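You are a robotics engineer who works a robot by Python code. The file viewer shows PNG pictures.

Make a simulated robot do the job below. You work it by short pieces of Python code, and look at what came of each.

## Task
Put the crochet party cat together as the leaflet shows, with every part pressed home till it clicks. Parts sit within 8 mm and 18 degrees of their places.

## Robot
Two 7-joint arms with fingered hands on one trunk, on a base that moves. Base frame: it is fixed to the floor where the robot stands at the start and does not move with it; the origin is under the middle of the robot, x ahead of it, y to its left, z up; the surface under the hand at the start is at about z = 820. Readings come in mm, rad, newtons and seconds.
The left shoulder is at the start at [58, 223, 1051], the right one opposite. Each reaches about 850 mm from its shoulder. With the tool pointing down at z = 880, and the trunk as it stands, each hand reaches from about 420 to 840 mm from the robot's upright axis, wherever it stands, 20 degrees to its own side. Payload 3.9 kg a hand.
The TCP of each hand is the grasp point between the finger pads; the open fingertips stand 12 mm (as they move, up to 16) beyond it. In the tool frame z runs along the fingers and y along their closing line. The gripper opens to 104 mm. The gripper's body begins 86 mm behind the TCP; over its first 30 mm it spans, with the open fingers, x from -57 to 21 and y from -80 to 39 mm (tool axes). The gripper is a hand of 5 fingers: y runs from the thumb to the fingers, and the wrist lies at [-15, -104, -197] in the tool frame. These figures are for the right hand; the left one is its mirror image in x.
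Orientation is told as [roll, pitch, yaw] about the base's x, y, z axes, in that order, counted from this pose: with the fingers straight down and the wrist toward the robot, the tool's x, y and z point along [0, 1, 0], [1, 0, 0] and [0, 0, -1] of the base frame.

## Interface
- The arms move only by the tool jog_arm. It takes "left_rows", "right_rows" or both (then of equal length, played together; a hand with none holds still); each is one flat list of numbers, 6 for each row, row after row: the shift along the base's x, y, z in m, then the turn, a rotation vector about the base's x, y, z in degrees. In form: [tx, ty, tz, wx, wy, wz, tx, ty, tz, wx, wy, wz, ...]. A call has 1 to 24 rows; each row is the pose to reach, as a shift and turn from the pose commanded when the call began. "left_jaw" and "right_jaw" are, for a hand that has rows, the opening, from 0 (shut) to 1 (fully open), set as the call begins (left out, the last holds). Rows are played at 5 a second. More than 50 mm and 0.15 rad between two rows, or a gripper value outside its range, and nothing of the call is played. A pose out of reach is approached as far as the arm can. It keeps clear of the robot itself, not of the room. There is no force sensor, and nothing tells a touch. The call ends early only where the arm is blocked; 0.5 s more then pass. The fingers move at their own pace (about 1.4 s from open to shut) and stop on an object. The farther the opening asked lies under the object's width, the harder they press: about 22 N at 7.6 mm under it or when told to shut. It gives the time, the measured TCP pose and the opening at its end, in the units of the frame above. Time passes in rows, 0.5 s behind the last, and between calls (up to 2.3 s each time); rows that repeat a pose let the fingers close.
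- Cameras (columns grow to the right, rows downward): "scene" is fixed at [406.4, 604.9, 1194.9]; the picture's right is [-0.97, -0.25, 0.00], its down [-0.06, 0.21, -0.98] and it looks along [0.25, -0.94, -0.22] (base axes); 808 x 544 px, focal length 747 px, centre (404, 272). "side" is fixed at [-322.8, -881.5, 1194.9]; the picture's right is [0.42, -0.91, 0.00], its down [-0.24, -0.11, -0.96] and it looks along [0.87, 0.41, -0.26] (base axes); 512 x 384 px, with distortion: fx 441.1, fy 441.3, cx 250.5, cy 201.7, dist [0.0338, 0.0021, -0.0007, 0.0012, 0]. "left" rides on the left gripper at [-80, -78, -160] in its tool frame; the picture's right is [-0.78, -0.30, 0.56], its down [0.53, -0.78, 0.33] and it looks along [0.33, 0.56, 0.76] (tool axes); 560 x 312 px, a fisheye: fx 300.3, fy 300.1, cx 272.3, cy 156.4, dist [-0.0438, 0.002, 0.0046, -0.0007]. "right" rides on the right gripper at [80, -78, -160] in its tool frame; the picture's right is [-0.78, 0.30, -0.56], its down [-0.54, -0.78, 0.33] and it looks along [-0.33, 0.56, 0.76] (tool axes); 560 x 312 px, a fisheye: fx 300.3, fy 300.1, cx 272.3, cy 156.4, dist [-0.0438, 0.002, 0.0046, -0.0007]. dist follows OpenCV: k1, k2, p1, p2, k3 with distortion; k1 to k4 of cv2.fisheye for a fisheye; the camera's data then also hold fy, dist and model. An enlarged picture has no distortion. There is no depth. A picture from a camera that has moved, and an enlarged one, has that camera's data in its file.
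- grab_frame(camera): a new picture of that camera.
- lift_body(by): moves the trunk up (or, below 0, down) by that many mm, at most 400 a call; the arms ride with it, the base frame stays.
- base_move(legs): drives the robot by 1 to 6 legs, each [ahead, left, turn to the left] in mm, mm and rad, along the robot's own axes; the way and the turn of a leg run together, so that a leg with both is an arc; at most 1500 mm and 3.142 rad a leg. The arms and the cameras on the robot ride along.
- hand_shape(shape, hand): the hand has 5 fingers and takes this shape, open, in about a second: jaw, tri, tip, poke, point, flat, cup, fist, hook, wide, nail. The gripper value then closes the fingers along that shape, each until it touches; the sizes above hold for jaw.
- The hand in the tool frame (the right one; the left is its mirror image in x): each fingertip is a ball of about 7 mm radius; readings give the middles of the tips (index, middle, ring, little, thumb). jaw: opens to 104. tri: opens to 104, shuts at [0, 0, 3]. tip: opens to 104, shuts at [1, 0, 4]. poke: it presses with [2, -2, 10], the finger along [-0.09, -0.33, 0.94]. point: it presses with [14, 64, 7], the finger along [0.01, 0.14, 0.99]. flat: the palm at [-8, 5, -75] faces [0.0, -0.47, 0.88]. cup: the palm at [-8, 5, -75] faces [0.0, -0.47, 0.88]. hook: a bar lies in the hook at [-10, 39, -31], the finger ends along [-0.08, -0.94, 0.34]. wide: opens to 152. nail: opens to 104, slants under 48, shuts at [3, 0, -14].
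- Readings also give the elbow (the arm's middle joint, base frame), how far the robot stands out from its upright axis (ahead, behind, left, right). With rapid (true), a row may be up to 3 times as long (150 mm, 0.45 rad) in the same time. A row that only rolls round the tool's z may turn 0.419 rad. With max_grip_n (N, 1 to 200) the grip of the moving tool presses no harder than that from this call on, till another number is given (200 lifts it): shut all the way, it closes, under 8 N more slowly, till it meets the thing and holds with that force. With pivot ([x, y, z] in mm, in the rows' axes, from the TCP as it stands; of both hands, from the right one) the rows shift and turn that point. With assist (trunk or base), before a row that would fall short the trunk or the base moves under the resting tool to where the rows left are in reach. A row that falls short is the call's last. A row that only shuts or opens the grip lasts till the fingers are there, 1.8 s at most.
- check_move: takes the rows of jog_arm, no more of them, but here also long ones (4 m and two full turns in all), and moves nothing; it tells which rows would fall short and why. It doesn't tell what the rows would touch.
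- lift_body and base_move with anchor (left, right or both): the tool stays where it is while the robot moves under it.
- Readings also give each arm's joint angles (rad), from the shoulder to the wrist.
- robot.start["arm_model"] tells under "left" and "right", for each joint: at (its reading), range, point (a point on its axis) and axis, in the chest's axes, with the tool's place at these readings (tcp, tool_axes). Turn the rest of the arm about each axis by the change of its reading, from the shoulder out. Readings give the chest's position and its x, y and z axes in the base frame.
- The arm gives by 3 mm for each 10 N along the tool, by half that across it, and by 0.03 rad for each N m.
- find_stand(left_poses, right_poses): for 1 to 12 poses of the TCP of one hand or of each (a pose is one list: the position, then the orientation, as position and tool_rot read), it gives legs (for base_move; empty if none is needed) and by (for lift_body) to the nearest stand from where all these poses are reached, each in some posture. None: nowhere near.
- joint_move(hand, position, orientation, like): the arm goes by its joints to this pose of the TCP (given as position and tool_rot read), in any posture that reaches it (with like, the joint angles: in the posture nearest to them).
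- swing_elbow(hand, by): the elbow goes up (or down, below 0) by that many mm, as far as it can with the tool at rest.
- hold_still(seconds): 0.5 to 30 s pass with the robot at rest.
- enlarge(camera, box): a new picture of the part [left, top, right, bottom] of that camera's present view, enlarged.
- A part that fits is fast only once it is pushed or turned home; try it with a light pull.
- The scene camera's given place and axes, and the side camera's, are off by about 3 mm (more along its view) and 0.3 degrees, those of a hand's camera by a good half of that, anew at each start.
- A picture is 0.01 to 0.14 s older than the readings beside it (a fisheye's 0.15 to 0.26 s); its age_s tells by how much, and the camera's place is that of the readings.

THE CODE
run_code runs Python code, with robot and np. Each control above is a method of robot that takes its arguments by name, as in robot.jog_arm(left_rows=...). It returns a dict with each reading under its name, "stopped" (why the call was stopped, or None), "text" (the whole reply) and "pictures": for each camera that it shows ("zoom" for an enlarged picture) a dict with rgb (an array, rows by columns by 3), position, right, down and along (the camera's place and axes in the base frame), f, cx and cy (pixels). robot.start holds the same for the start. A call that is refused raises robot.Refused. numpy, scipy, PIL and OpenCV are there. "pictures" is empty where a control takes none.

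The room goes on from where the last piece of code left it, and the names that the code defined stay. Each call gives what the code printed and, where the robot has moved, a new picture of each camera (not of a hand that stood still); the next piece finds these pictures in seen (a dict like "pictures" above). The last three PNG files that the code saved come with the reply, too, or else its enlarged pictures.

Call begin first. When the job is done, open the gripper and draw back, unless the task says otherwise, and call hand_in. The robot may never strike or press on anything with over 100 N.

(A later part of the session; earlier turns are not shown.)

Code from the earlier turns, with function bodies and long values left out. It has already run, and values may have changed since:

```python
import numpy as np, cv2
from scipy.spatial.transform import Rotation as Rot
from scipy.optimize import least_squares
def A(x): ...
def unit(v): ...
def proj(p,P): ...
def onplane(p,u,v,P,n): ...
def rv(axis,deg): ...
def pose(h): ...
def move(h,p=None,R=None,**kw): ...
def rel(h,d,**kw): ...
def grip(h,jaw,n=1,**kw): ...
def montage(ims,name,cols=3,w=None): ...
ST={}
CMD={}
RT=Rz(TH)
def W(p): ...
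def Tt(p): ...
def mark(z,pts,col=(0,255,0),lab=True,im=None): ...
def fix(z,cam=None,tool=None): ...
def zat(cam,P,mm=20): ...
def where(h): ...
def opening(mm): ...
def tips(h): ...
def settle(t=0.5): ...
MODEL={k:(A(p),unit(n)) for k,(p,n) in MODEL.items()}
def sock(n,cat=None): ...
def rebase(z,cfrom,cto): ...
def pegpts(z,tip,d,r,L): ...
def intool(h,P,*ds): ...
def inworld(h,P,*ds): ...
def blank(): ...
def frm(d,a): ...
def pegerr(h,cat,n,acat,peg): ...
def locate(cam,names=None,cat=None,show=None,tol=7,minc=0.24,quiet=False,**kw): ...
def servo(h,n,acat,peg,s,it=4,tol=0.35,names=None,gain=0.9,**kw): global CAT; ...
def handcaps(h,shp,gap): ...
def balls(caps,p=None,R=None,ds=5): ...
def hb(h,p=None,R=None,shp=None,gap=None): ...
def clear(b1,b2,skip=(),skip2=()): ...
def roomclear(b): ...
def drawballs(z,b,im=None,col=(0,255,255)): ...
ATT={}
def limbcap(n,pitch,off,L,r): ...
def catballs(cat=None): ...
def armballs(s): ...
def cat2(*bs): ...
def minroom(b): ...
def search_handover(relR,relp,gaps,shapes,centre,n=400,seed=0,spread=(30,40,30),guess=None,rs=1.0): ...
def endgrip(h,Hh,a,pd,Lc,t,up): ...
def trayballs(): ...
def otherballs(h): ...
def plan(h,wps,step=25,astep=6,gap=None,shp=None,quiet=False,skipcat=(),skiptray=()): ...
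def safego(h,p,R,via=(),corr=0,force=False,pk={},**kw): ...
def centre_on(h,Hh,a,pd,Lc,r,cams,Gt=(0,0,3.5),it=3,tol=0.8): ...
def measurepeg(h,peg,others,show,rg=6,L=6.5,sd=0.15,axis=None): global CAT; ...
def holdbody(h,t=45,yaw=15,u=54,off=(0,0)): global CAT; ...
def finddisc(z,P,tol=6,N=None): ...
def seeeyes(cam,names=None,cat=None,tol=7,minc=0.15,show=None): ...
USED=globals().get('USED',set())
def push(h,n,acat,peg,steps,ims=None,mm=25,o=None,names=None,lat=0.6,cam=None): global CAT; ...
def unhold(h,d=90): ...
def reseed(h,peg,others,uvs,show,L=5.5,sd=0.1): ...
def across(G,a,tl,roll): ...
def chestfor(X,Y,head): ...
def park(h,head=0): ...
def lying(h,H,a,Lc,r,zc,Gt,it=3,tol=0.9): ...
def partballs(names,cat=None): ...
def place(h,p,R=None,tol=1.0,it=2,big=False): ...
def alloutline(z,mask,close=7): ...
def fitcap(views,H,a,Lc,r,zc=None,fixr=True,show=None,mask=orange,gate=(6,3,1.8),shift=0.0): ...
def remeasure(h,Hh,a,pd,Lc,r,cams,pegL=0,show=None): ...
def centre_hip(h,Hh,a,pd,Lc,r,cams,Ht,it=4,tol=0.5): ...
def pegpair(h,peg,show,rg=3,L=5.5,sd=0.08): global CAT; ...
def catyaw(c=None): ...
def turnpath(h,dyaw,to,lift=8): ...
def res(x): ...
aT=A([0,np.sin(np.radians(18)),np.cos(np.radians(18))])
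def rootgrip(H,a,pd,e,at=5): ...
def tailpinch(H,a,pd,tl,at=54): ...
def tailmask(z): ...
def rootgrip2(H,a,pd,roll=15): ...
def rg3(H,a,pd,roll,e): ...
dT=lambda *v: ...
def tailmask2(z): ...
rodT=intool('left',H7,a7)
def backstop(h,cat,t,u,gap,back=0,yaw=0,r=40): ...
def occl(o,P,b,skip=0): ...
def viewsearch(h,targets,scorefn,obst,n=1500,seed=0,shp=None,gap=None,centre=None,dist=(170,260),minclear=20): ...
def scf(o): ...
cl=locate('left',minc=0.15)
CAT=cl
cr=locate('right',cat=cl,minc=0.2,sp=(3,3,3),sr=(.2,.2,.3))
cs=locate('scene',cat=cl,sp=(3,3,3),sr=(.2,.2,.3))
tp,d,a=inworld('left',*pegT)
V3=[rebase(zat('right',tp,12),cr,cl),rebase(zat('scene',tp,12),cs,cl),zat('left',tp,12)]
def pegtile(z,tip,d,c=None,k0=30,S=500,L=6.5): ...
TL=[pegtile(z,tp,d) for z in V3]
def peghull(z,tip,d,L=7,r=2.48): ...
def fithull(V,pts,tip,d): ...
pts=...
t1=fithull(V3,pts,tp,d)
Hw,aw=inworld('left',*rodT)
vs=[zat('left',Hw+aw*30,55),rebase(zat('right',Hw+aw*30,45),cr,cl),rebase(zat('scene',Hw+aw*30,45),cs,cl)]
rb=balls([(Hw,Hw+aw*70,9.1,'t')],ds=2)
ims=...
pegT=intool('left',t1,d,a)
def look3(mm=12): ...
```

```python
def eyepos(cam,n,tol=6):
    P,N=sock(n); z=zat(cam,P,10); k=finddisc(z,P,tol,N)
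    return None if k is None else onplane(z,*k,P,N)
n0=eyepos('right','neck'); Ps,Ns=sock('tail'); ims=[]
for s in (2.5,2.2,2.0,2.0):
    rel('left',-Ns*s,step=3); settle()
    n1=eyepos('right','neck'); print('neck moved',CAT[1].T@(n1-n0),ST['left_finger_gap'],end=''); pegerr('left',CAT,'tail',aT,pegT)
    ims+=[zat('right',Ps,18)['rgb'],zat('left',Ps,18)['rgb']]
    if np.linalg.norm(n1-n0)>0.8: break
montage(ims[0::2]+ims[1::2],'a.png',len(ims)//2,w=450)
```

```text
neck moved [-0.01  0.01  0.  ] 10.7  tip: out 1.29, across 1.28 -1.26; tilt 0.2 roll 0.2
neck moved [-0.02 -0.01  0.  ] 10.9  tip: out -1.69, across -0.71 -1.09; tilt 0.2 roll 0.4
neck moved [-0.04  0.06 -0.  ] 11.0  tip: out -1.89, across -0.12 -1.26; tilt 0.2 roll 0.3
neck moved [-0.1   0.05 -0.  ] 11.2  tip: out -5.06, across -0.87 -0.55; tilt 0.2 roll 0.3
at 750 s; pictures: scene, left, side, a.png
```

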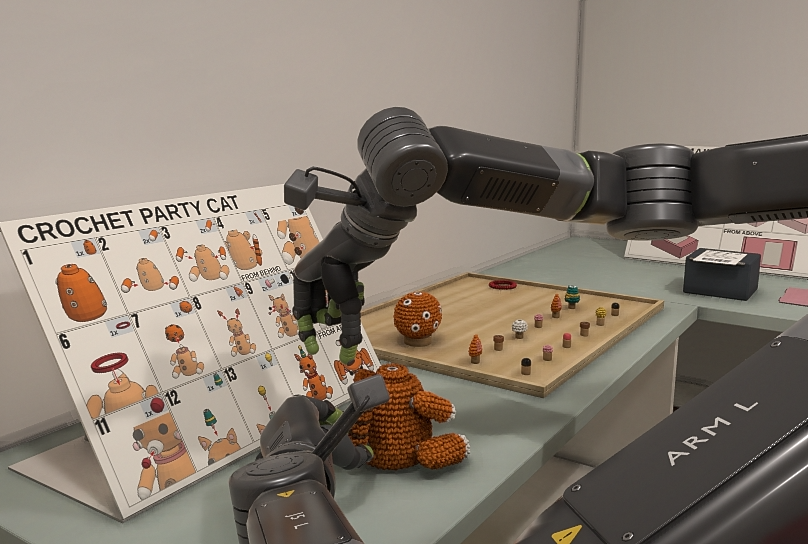

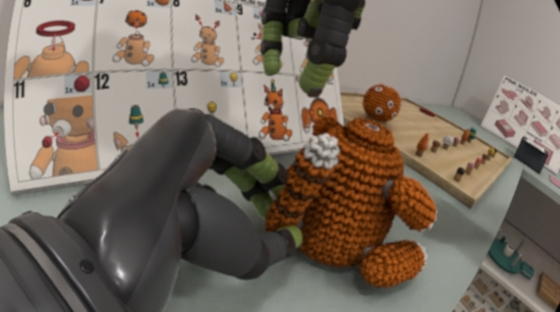

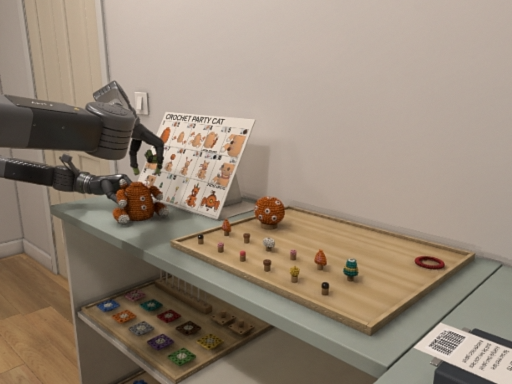

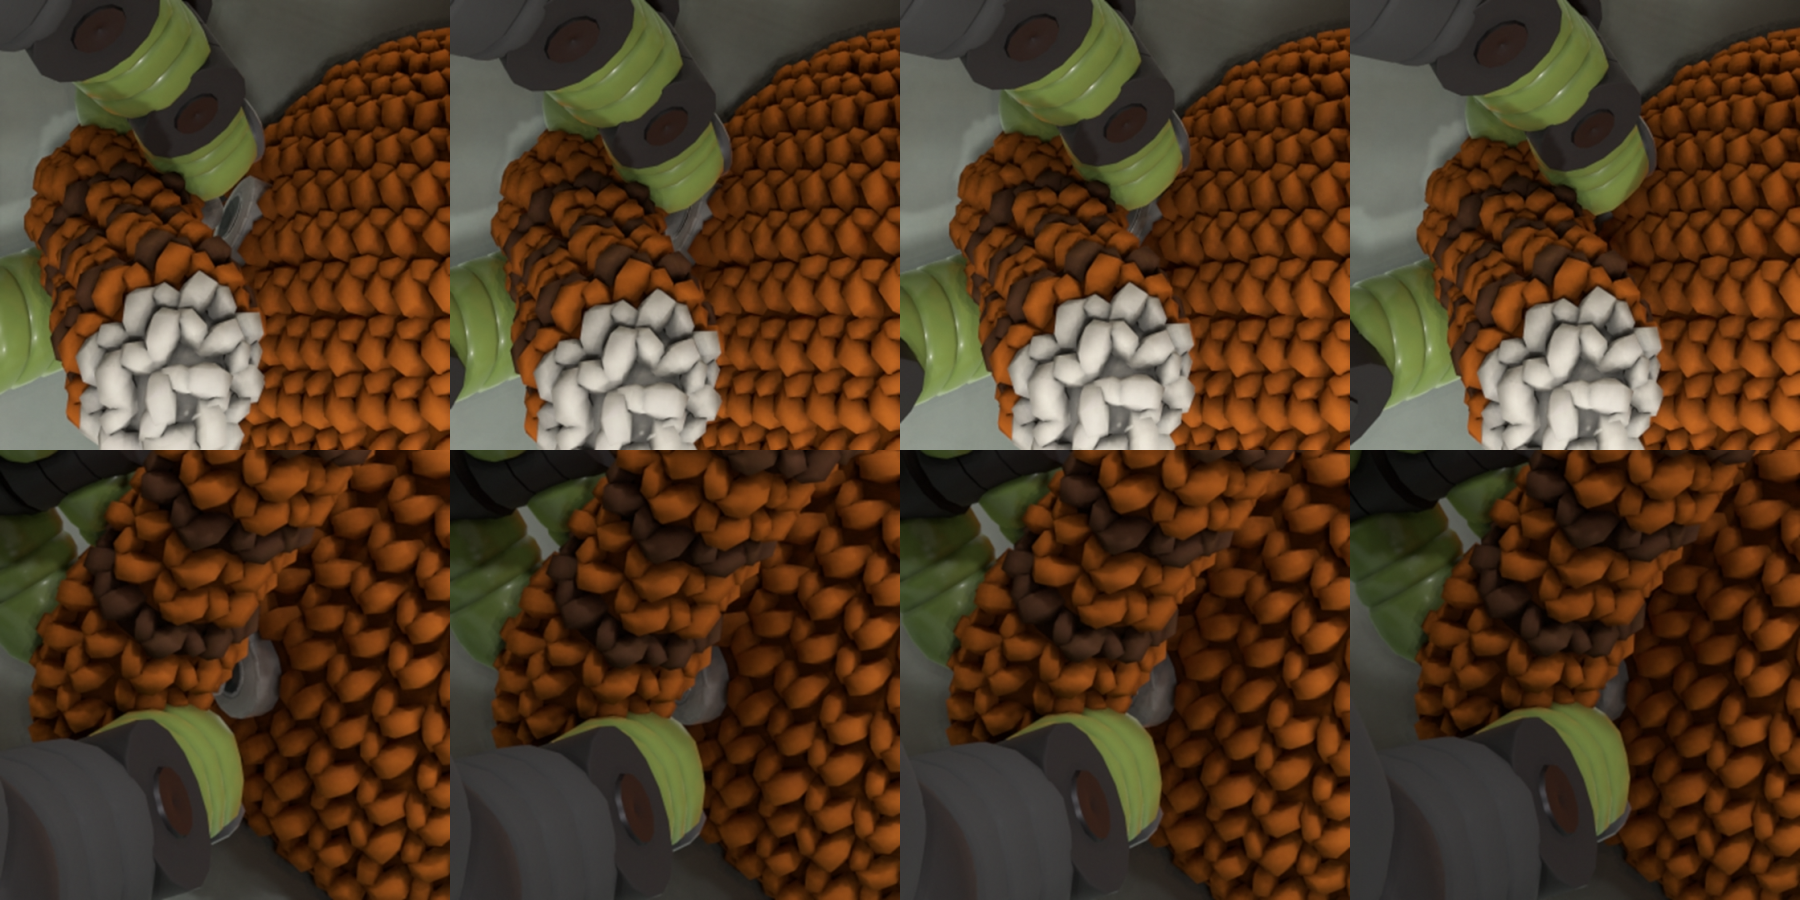

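```python
ATT['tail']=[(MODEL['tail'][0]+A([9.1,0,0])+aT*2,MODEL['tail'][0]+A([9.1,0,0])+aT*69,9.5,'tail')]
USED.add('tail'); sL=CMD['left']
pb,Rb=backstop('right',CAT,45,31,20,back=10)
p,R=pose('right'); Rm=Rot.from_rotvec(Rot.from_matrix(Rb@R.T).as_rotvec()*0.5).as_matrix()@R
via=[(p+[0,0,45],R),(W([0,-60,175]),Rm),(pb-Rb[:,2]*70,Rb)]
grip('right',opening(20))
safego('right',pb,Rb,via=via,step=25)
where('right'); where('left')
cr=locate('right'); print(eyepos('left','neck')-sock('neck')[0])
```

```text
right plan: err 0.0 margin 0.40 q6 -0.90 {'table': (22.9, 'f3'), 'cat': (9.4, 'f0t', 'body')} elbow [-363. -391.   92.]
right T [-31.3 -51.4  34. ] gap 21.0 cmd err [-5.1  1.5  0.2] 0.6 elbow [-342. -422.  124.] q [0.763, 0.614, -0.993, 1.859, 0.489, -0.845, 1.559]
left T [-9.7 59.  36.7] gap 11.2 cmd err [-0.2  0.8 -1.5] 0.3 elbow [-348.  421.  162.] q [0.843, 0.798, -1.166, 1.504, -0.422, 0.283, 2.344]
cat by ['right'] ['neck', 'b1', 'b2'] T [-15.97   3.22   1.27] rpy [-0.83 -1.   79.98] res 0.03 sd [0.3 0.1 0.3 0.3 0.3 0.5]
[-1.3   1.98  0.  ]
at 755 s; pictures: scene, right, side, 1825_zoom.png, 1826_zoom.png, 1827_zoom.png
```

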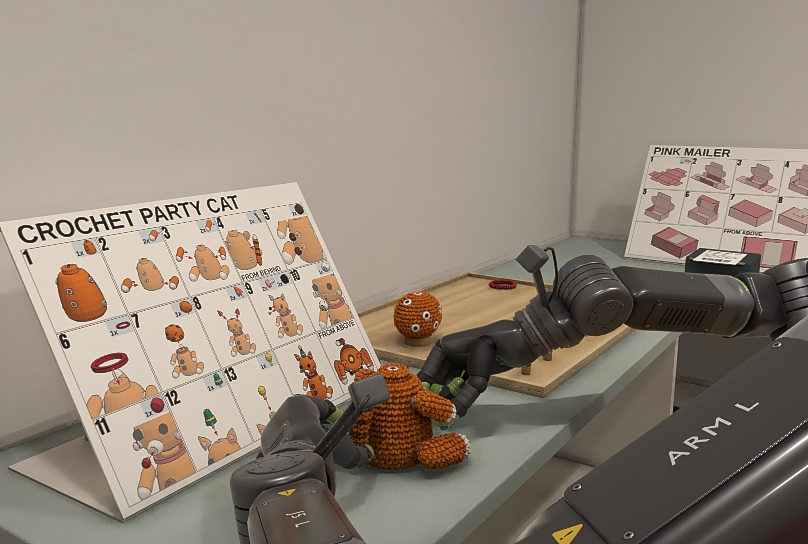

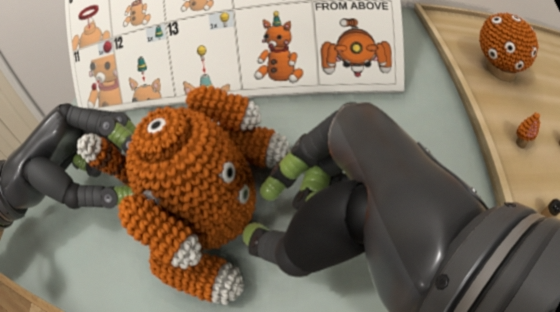

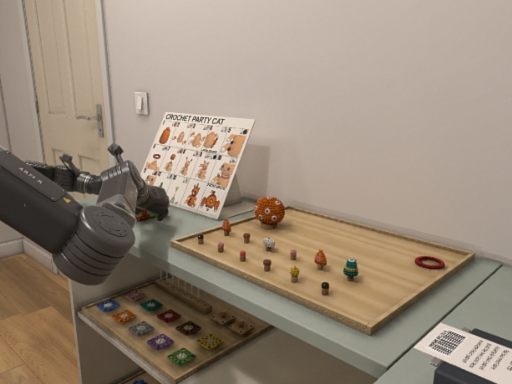

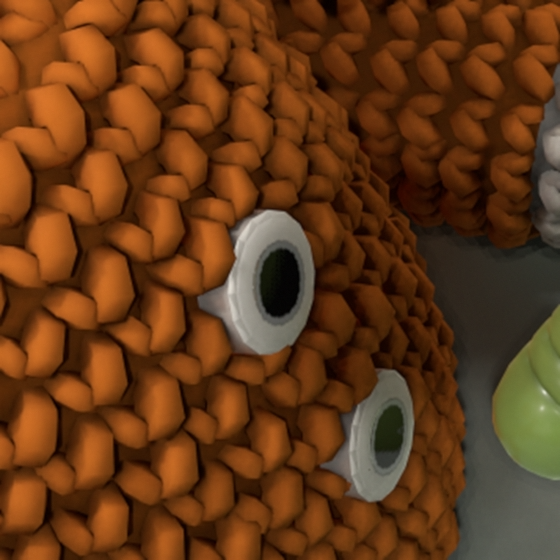

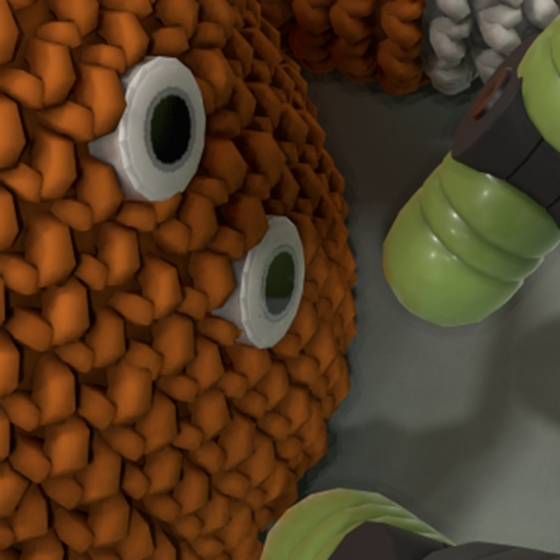

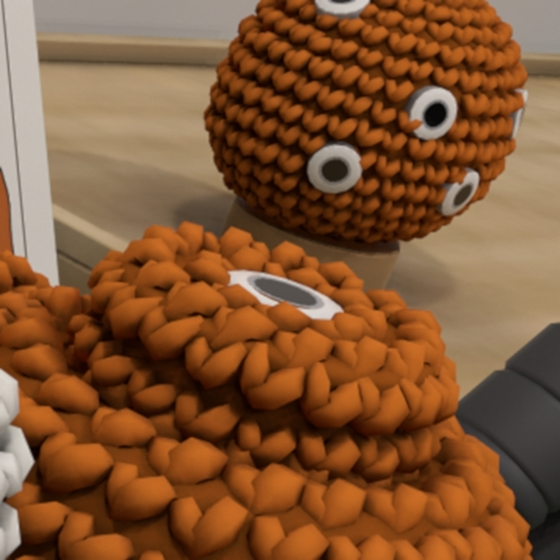

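```python
def patch(z,P,mm,S=160):
    """fronto-parallel patch round the point P"""
    v=unit(P-z['position']); e1=unit(np.cross(z['down'],v)); e2=np.cross(v,e1); g=np.linspace(-mm,mm,S); X,Y=np.meshgrid(g,g)
    uv=proj(z,P+X.reshape(-1,1)*e1+Y.reshape(-1,1)*e2).astype(np.float32).reshape(S,S,2)
    return cv2.remap(z['rgb'],uv[...,0],uv[...,1],cv2.INTER_LINEAR),e1,e2
def track(z0,z1,P0,P1=None,mm=7,rg=9):
    """where the patch that z0 shows at P0 lies in z1 (searched round P1); 3D point at P1's depth"""
    P1=P0 if P1 is None else P1; k=10
    a,_,_=patch(z0,P0,mm,2*int(mm*k)+1); b,e1,e2=patch(z1,P1,mm+rg,2*int((mm+rg)*k)+1)
    f=lambda i:(lambda g:(g-cv2.GaussianBlur(g,(0,0),12)))(np.log(cv2.GaussianBlur(i.astype(np.float32).sum(2),(0,0),1.2)+25))
    r=cv2.matchTemplate(f(b),f(a),cv2.TM_CCOEFF_NORMED); _,q,_,l=cv2.minMaxLoc(r); o=(A(l)-(r.shape[0]-1)/2)/k
    return P1+e1*o[0]+e2*o[1],q
def along(z,P,D,N):
    v=unit(P-z['position']); n=N-v*(N@v); return (D@n)/(n@n)
pb,Rb=backstop('right',cr,45,31,20,back=0.0)
place('right',pb,Rb); cr=locate('right')
tt=cr[0]+cr[1]@(MODEL['tail'][0]+A([13,0,0])+aT*66); nk=sock('neck',cr)[0]
z0=zat('right',(tt+nk)/2,50); ims=[mark(z0,proj(z0,[tt,nk]))]
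def tstep(s):
    rel('left',-Ns*s,step=3); settle(); z1=zat('right',(tt+nk)/2,50)
    t1,q1=track(z0,z1,tt); n1,q2=track(z0,z1,nk); a,b=along(z1,tt,t1-tt,-Ns),along(z1,nk,n1-nk,-Ns)
    print('step %.1f tail %.2f cat %.2f rel %.2f (q %.2f %.2f) lag %.1f gap %.1f'%(s,a,b,a-b,q1,q2,(pose('left')[0]-CMD['left'][0])@Ns,ST['left_finger_gap'])); return z1
for s in (2,2,2,2): z1=tstep(s)
ims.append(z1['rgb']); ims.append(zat('left',Ps,30)['rgb']); montage(ims,'a.png',3)
```

```text
cat by ['right'] ['neck', 'b1', 'b2'] T [-17.87   3.88   0.3 ] rpy [-0.02 -0.4  79.96] res 0.00 sd [0.3 0.1 0.4 0.3 0.3 0.5]
step 2.0 tail 0.62 cat 0.76 rel -0.14 (q 0.96 0.98) lag 2.3 gap 11.1
step 2.0 tail 4.12 cat 3.67 rel 0.45 (q 0.96 0.97) lag 3.3 gap 11.1
step 2.0 tail 4.23 cat 4.55 rel -0.31 (q 0.95 0.97) lag 4.2 gap 11.2
step 2.0 tail 3.10 cat 4.17 rel -1.07 (q 0.93 0.92) lag 4.0 gap 10.9
at 763 s; pictures: scene, right, left, side, a.png
```

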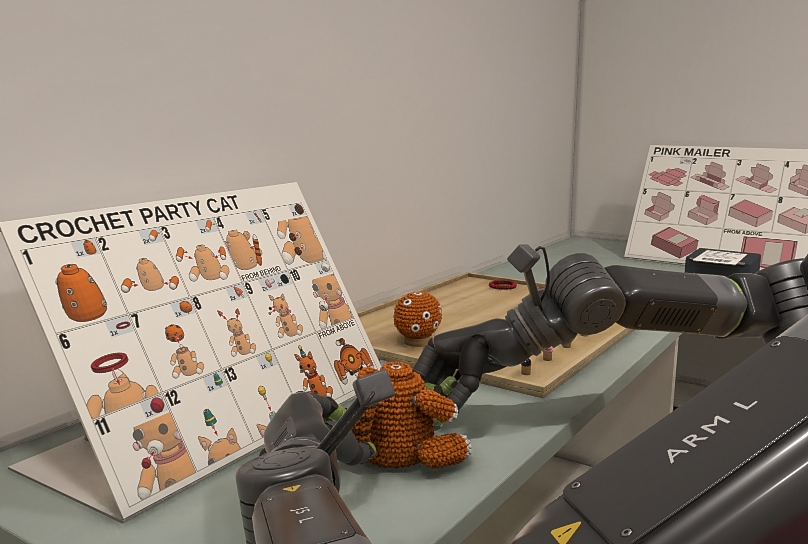

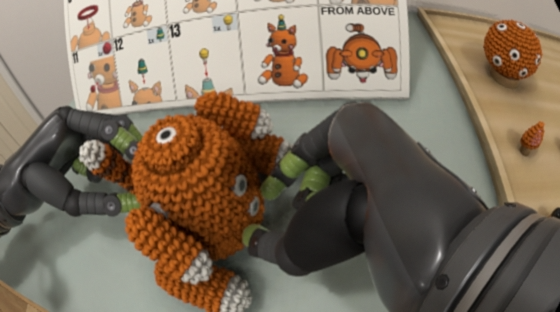

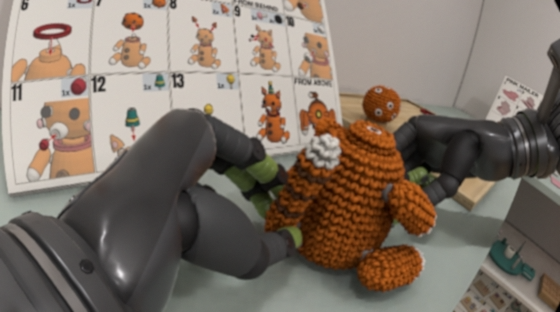

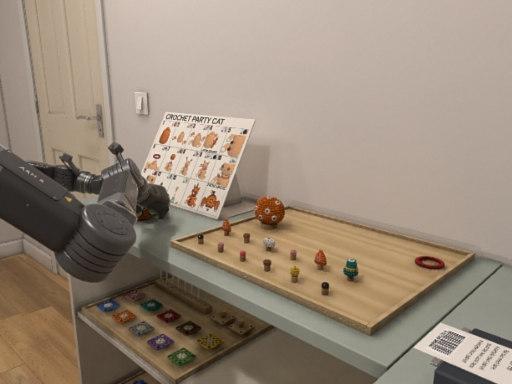

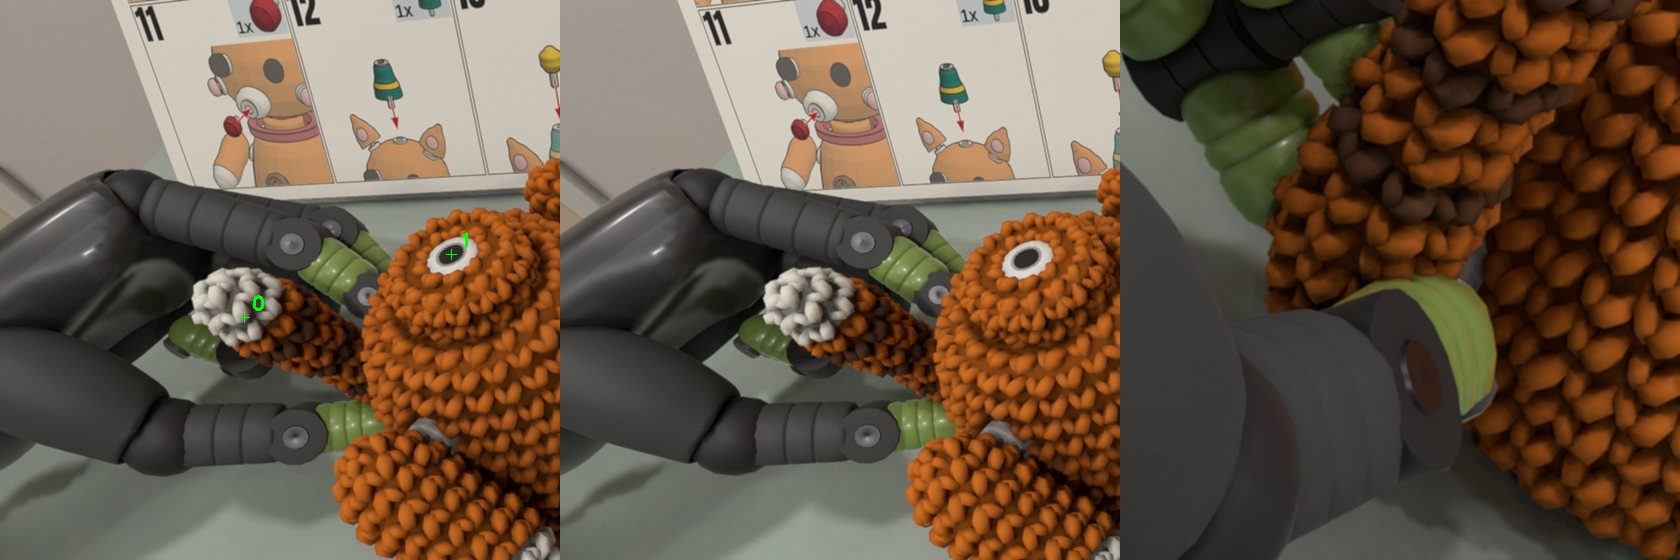

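```python
zref=vs[0]; toolref=zref['tool']; catref=cl
def asif(z,tool): # the same picture, as if the hand stood at the given tool pose
    z=dict(z); z['tool']=tool; return fix(z)
def taildepth(show=None):
    z=asif(zat('left',inworld('left',rodT[0]+rodT[1]*30)[0],55),toolref); N=sock('tail',catref)[1]; out=[]
    for az,u,r in ((28,27,40),(35,40,39),(30,15,39.5)):
        P=catref[0]+catref[1]@[r*np.cos(np.radians(az)),r*np.sin(np.radians(az)),u]
        P1,q=track(zref,z,P,P+N*18,mm=5,rg=6); out.append((along(z,P1,P1-P,N),q))
    T=toolref[0]+toolref[1]@(rodT[0]+rodT[1]*12); T=T+unit(zref['position']-T)*9; T1,q=track(zref,z,T,mm=5,rg=4); sl=along(z,T,T1-T,N)
    print('body came',[(round(a,2),round(q,2)) for a,q in out],'tail slipped %.2f (q %.2f)'%(sl,q),'=> depth %.2f'%(np.median([a for a,_ in out])-sl-12.08))
    if show is not None: show.append(z['rgb'])
taildepth(); where('left'); where('right'); blank()
```

```text
body came [(np.float64(18.64), 0.93), (np.float64(18.43), 0.94), (np.float64(19.02), 0.93)] tail slipped -0.05 (q 0.97) => depth 6.62
left T [-10.   54.3  39. ] gap 10.9 cmd err [0.9 3.9 0.8] 0.8 elbow [-348.  422.  165.] q [0.848, 0.798, -1.175, 1.518, -0.422, 0.26, 2.349]
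right T [-25.3 -45.7  34.1] gap 20.4 cmd err [-4.5 -2.7  0.2] 0.4 elbow [-338. -418.  127.] q [0.778, 0.586, -0.997, 1.834, 0.48, -0.862, 1.552]
at 763 s; pictures: z.png
```

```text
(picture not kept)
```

```python
for s in (2,2,2):
    z1=tstep(s); taildepth(); 
where('left'); where('right'); print(ST['left_fingertips'],ST['right_fingertips'])
montage([z1['rgb'],zat('left',Ps,30)['rgb']],'a.png',2)
```

```text
step 2.0 tail 4.36 cat 6.85 rel -2.49 (q 0.94 0.92) lag 5.6 gap 12.2
body came [(np.float64(18.29), 0.94), (np.float64(18.01), 0.95), (np.float64(18.77), 0.95)] tail slipped -0.02 (q 0.97) => depth 6.23
step 2.0 tail 5.42 cat 7.15 rel -1.73 (q 0.93 0.91) lag 8.0 gap 12.3
body came [(np.float64(18.84), 0.93), (np.float64(18.46), 0.94), (np.float64(19.29), 0.93)] tail slipped 0.11 (q 0.96) => depth 6.66
FAR FROM COMMAND [4.67 7.7  1.65] 1.0843459185524507
clock: 766.1
left_position: [635.1, -59.5, 859.8]
left_tool_rot: [-0.999, -0.371, -0.535]
left_finger_gap: 12.3
left_shape: tri
left_fingertips: [[-8.8, 9.4, 2.7], [8.4, 8.5, 3.0], [25.1, -3.7, -65.9], [36.1, -5.1, -71.0], [-0.3, -18.1, 3.8]]
left_joint angles: [0.853, 0.794, -1.182, 1.522, -0.422, 0.244, 2.351]
left_elbow: [448.2, 398.2, 983.2]
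right_position: [585.7, -149.1, 854.0]
right_tool_ro
step 2.0 tail 5.91 cat 8.77 rel -2.85 (q 0.92 0.86) lag -0.3 gap 11.7
body came [(np.float64(19.32), 0.93), (np.float64(18.98), 0.93), (np.float64(19.98), 0.94)] tail slipped 0.73 (q 0.98) => depth 6.50
left T [-9.9 53.  39.4] gap 11.7 cmd err [ 0.2 -0.3 -0.4] 0.2 elbow [-345.  417.  163.] q [0.855, 0.792, -1.182, 1.52, -0.422, 0.244, 2.351]
right T [-25.  -48.3  34. ] gap 22.1 cmd err [-4.3 -5.3  0.1] 0.7 elbow [-336. -419.  126.] q [0.78, 0.592, -0.997, 1.834, 0.482, -0.866, 1.55]
[[-9.2, 11.4, 3.0], [9.7, 8.9, 3.1], [25.1, -3.7, -65.9], [36.1, -5.1, -71.0], [0.3, -16.7, 2.5]] [[0.4, 16.6, 4.0], [-8.9, -4.2, -47.2], [-24.9, -7.0, -55.6], [-36.1, -8.1, -62.1], [-0.4, -17.9, 3.1]]
at 767 s; pictures: scene, left, side, a.png
```

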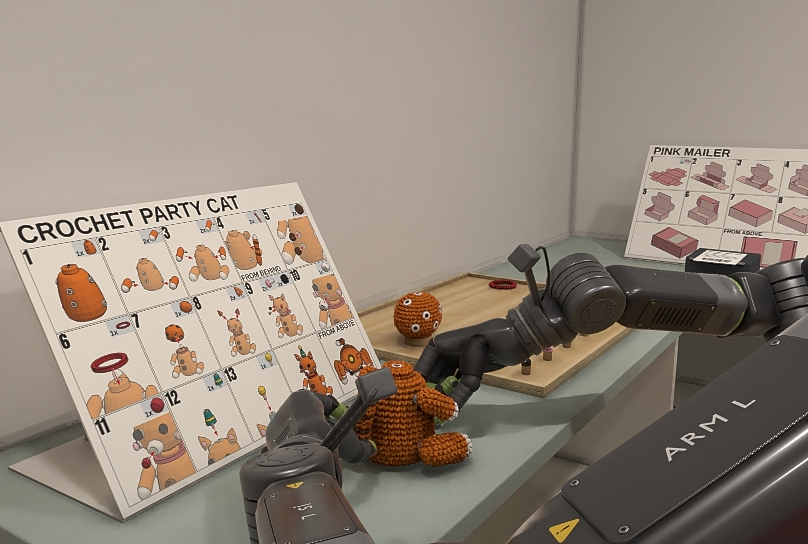

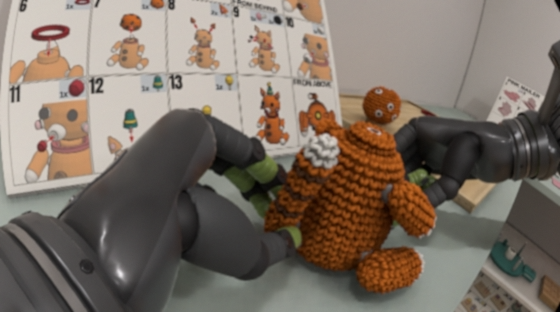

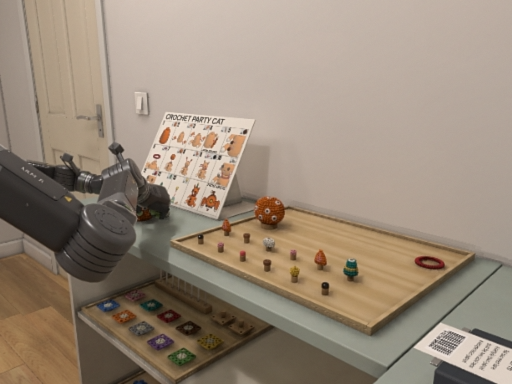

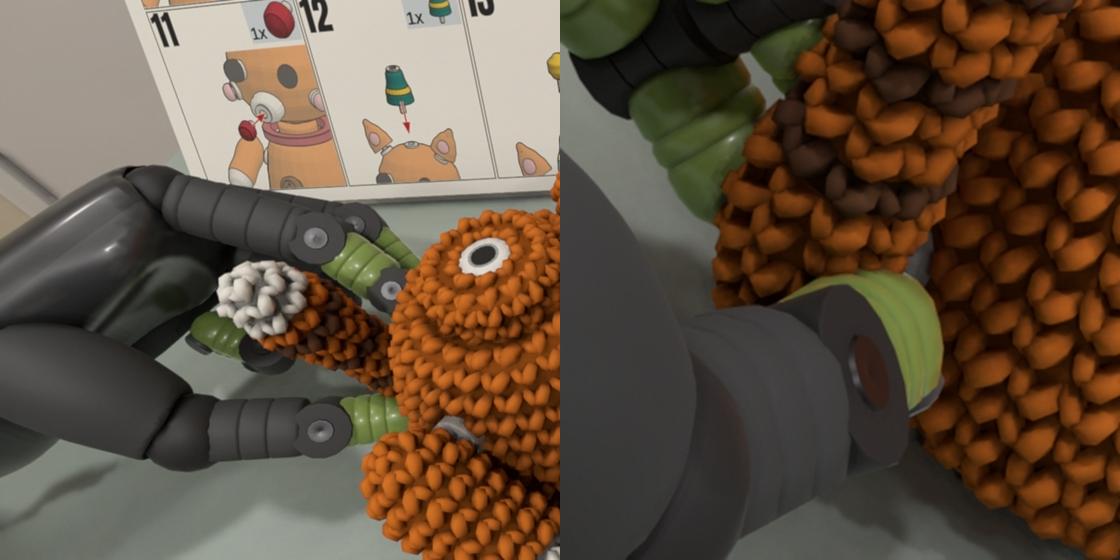

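```python
for s in (-5,-4,-3,-2.5):
    z1=tstep(s); taildepth(); 
where('left'); where('right')
montage([z1['rgb'],zat('left',Ps,30)['rgb'],zat('scene',Ps,30)['rgb']],'a.png',3)
```

```text
step -5.0 tail 3.62 cat 5.68 rel -2.06 (q 0.94 0.93) lag -3.3 gap 11.7
body came [(np.float64(18.11), 0.95), (np.float64(17.95), 0.96), (np.float64(18.41), 0.94)] tail slipped 0.64 (q 0.98) => depth 5.40
step -4.0 tail 4.83 cat 5.60 rel -0.78 (q 0.95 0.97) lag -6.2 gap 11.6
body came [(np.float64(17.82), 0.95), (np.float64(17.65), 0.96), (np.float64(17.86), 0.94)] tail slipped 0.62 (q 0.98) => depth 5.12
step -3.0 tail 2.16 cat 3.17 rel -1.01 (q 0.94 0.97) lag -7.3 gap 11.3
body came [(np.float64(17.89), 0.94), (np.float64(17.87), 0.96), (np.float64(18.06), 0.93)] tail slipped 0.59 (q 0.98) => depth 5.22
FAR FROM COMMAND [-6.45 -6.16 -3.03] 0.8404519576730238
clock: 771.1
left_position: [635.9, -53.1, 856.8]
left_tool_rot: [-1.002, -0.368, -0.548]
left_finger_gap: 11.3
left_shape: tri
left_fingertips: [[-8.9, 11.6, 3.7], [9.3, 9.9, 3.0], [25.1, -3.7, -65.9], [36.1, -5.1, -71.0], [-0.4, -16.0, 2.4]]
left_joint angles: [0.845, 0.799, -1.168, 1.504, -0.414, 0.281, 2.339]
left_elbow: [443.9, 402.6, 981.5]
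right_position: [588.0, -145.3, 854.1]
right_tool_r
step -2.5 tail 0.31 cat 1.05 rel -0.74 (q 0.93 0.98) lag 0.1 gap 11.3
body came [(np.float64(18.01), 0.94), (np.float64(17.99), 0.95), (np.float64(18.18), 0.92)] tail slipped 0.95 (q 0.98) => depth 4.98
left T [-11.6  59.7  36.7] gap 11.3 cmd err [-0.   0.1 -0.1] 0.1 elbow [-350.  420.  161.] q [0.845, 0.799, -1.168, 1.504, -0.414, 0.281, 2.337]
right T [-24.5 -43.5  34. ] gap 17.4 cmd err [-3.7 -0.5  0.1] 0.5 elbow [-336. -413.  122.] q [0.778, 0.581, -0.998, 1.833, 0.475, -0.862, 1.553]
at 772 s; pictures: scene, right, left, side
```

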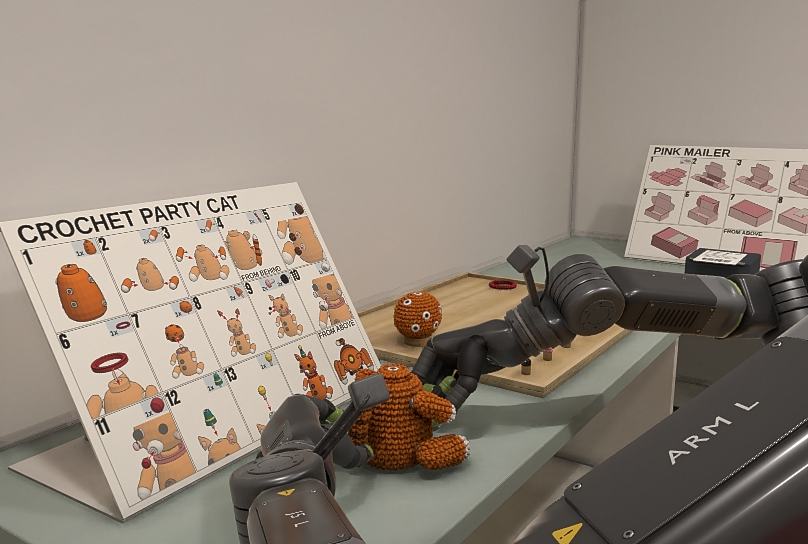

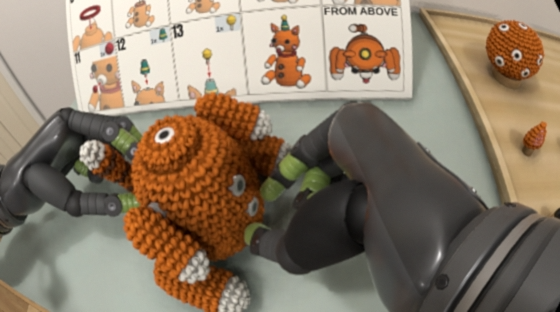

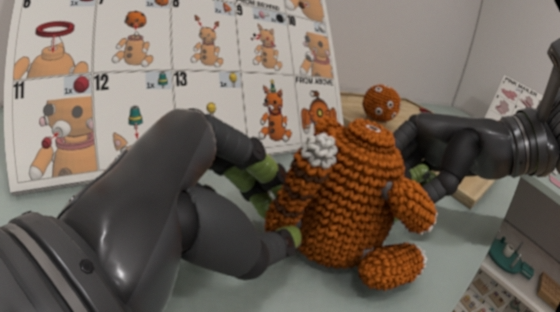

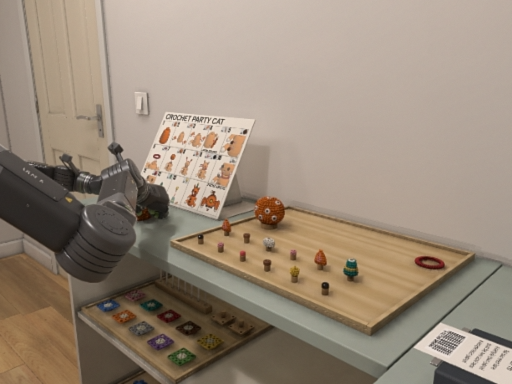

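```python
cr=locate('right',sr=(3,3,8))
# cat as the left hand sees it: shift the reference by the tracked amount
N0=sock('tail',catref)[1]; ctool=(toolref[1].T@(catref[0]+N0*18.0-toolref[0]),toolref[1].T@catref[1])
for nm,t in zip('imrlt',ST['left_fingertips']):
    q=ctool[1].T@(A(t)-ctool[0]); print(nm,q.round(1),'r',np.hypot(*q[:2]).round(1))
for nm,t in zip('it',tips('right')[[0,4]]):
    q=cr[1].T@(t-cr[0]); print(nm,q.round(1),'r',np.hypot(*q[:2]).round(1))
G=inworld('left',A([-6,10,5.]))[0]
montage([zat('right',G,22)['rgb'],zat('left',Ps,22)['rgb'],zat('scene',Ps,22)['rgb']],'a.png',3,w=620)
```

```text
cat by ['right'] ['neck', 'b1', 'b2'] T [-18.27   3.67  -0.35] rpy [ 0.4  -0.51 79.22] res 0.00 sd [0.3 0.1 0.4 0.3 0.3 0.5]
i [48.4 -6.  45.4] r 48.8
m [ 58.7 -10.1  30.8] r 59.5
r [125.8   9.5  47.9] r 126.1
l [136.    8.2  41.3] r 136.2
t [54.6 17.3 29.4] r 57.3
i [-44.5 -18.   32.2] r 48.1
t [-46.2  14.6  30.8] r 48.5
at 772 s; pictures: a.png
```

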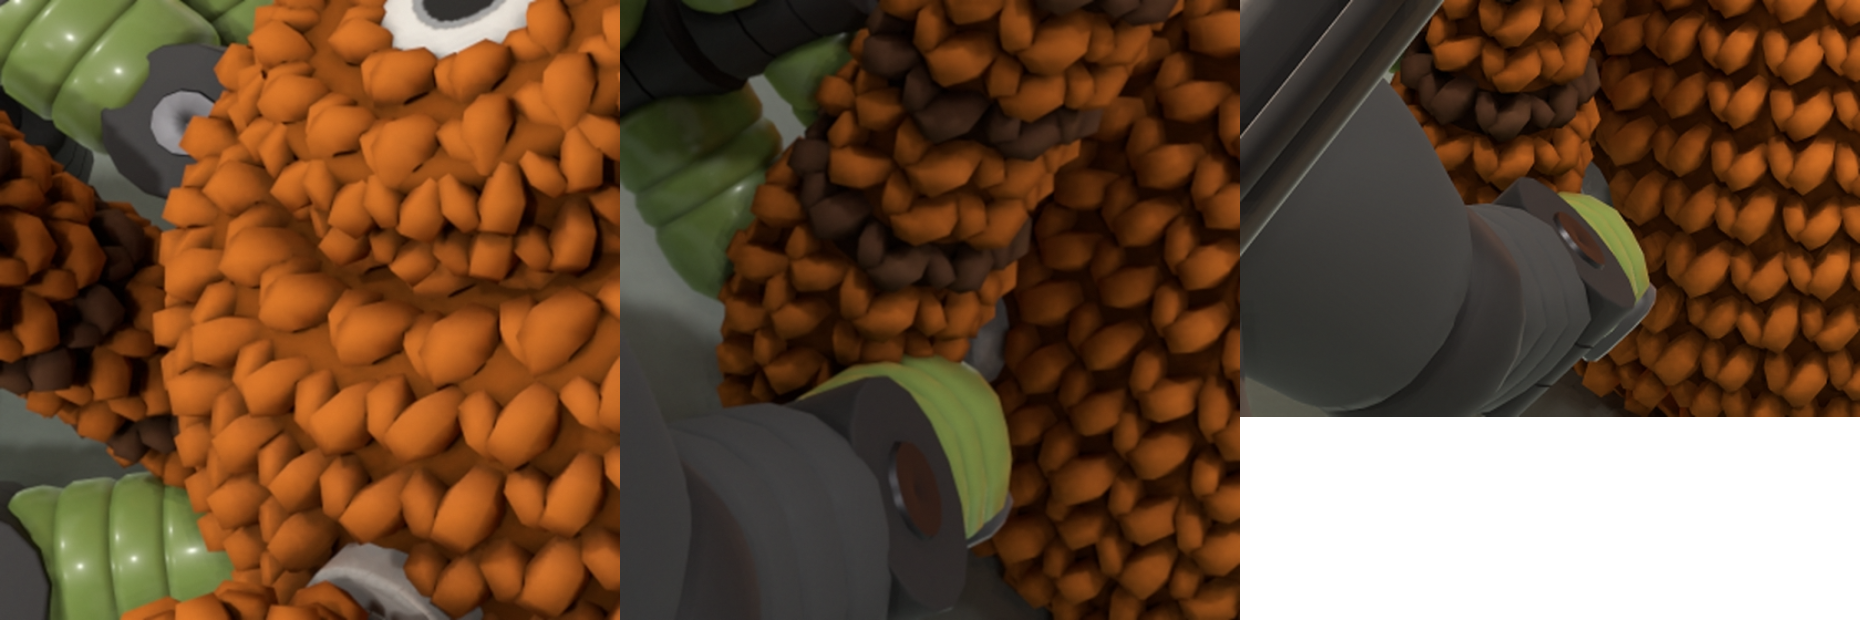

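```python
rel('left',-Ns*1.0); settle(); taildepth()
p,R=CMD['left']; th=p+R@A([0,-16.3,3])
Q=rv(inworld('left',*rodT)[1],12)@rv(R[:,1],0)
# pitch: bring the fingers' line nearer to the rod's direction
Qp=min([rv(R[:,1],s*5) for s in (1,-1)],key=lambda q:abs((q@R)[2,2])); Q=Q@Qp
p2=th+Q@(p-th)+[0,0,2]+Q@R[:,1]*(-2.0); R2=Q@R
cw=(p+R@ctool[0],R@ctool[1])
for nm,t in zip('imt',([-8.7,15.5,4],[8.7,15.5,4],[0,-15.5,3])): print(nm,(cw[1].T@(p2+R2@A(t)-cw[0])).round(1))
plan('left',[(p2,R2)])
```

```text
body came [(np.float64(18.39), 0.95), (np.float64(18.17), 0.95), (np.float64(18.56), 0.93)] tail slipped 0.95 (q 0.98) => depth 5.36
i [55.  -8.2 48.3]
m [ 63.  -12.4  33.4]
t [54.1 18.4 30.2]
left plan: err 0.0 margin 0.92 q6 0.22 {'table': (12.9, 'f3'), 'cat': (-6.3, 'f0t', 'tail')} elbow [-373.  423.  140.]
at 773 s; pictures: scene, side, 1895_zoom.png
```

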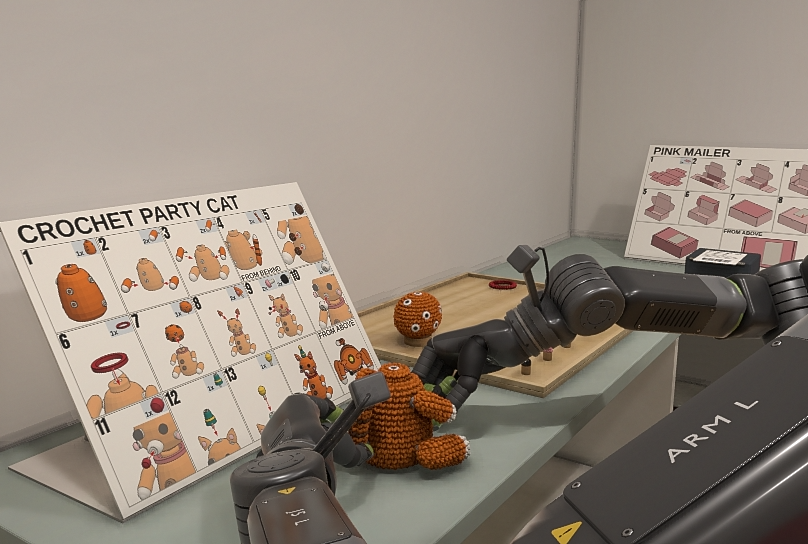

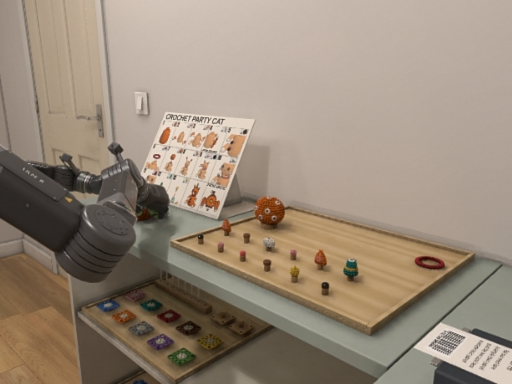

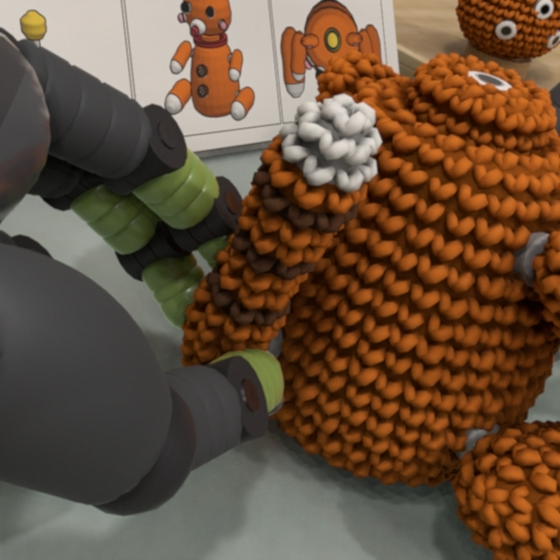

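```python
zpre=zat('scene',Ps+[0,0,25],50)
move('left',p+R[:,1]*(-1.5),R,jaw=opening(18)); settle(); print(ST['left_fingertips'])
i1=zat('right',(tt+nk)/2,50)['rgb']
move('left',p2,R2,step=3,astep=3); settle(); i2=zat('right',(tt+nk)/2,50)['rgb']; j2=zat('left',Ps+[0,0,15],45)['rgb']
grip('left',0.0,n=3,max_grip_n=5); grip('left',0.0,n=2,max_grip_n=13); settle(); print(ST['left_fingertips']); where('left')
montage([i1,i2,zat('right',(tt+nk)/2,50)['rgb'],j2,zat('left',Ps+[0,0,15],45)['rgb'],zat('scene',Ps,25)['rgb'][:,124:684]],'a.png',3)
```

```text
[[-8.8, 13.3, 2.5], [8.7, 13.7, 3.6], [25.1, -3.7, -65.9], [36.1, -5.1, -71.0], [0.2, -18.2, 3.2]]
[[-8.5, 11.1, 3.9], [9.0, 11.2, 4.6], [25.2, -5.0, -64.7], [37.5, -6.0, -69.4], [0.3, -16.4, 2.7]]
left T [-11.6  62.2  37.6] gap 11.3 cmd err [ 2.2  0.1 -0. ] 0.2 elbow [-387.  412.  115.] q [0.586, 0.745, -0.904, 1.58, -0.339, 0.166, 2.224]
at 778 s; pictures: scene, left, side, a.png
```

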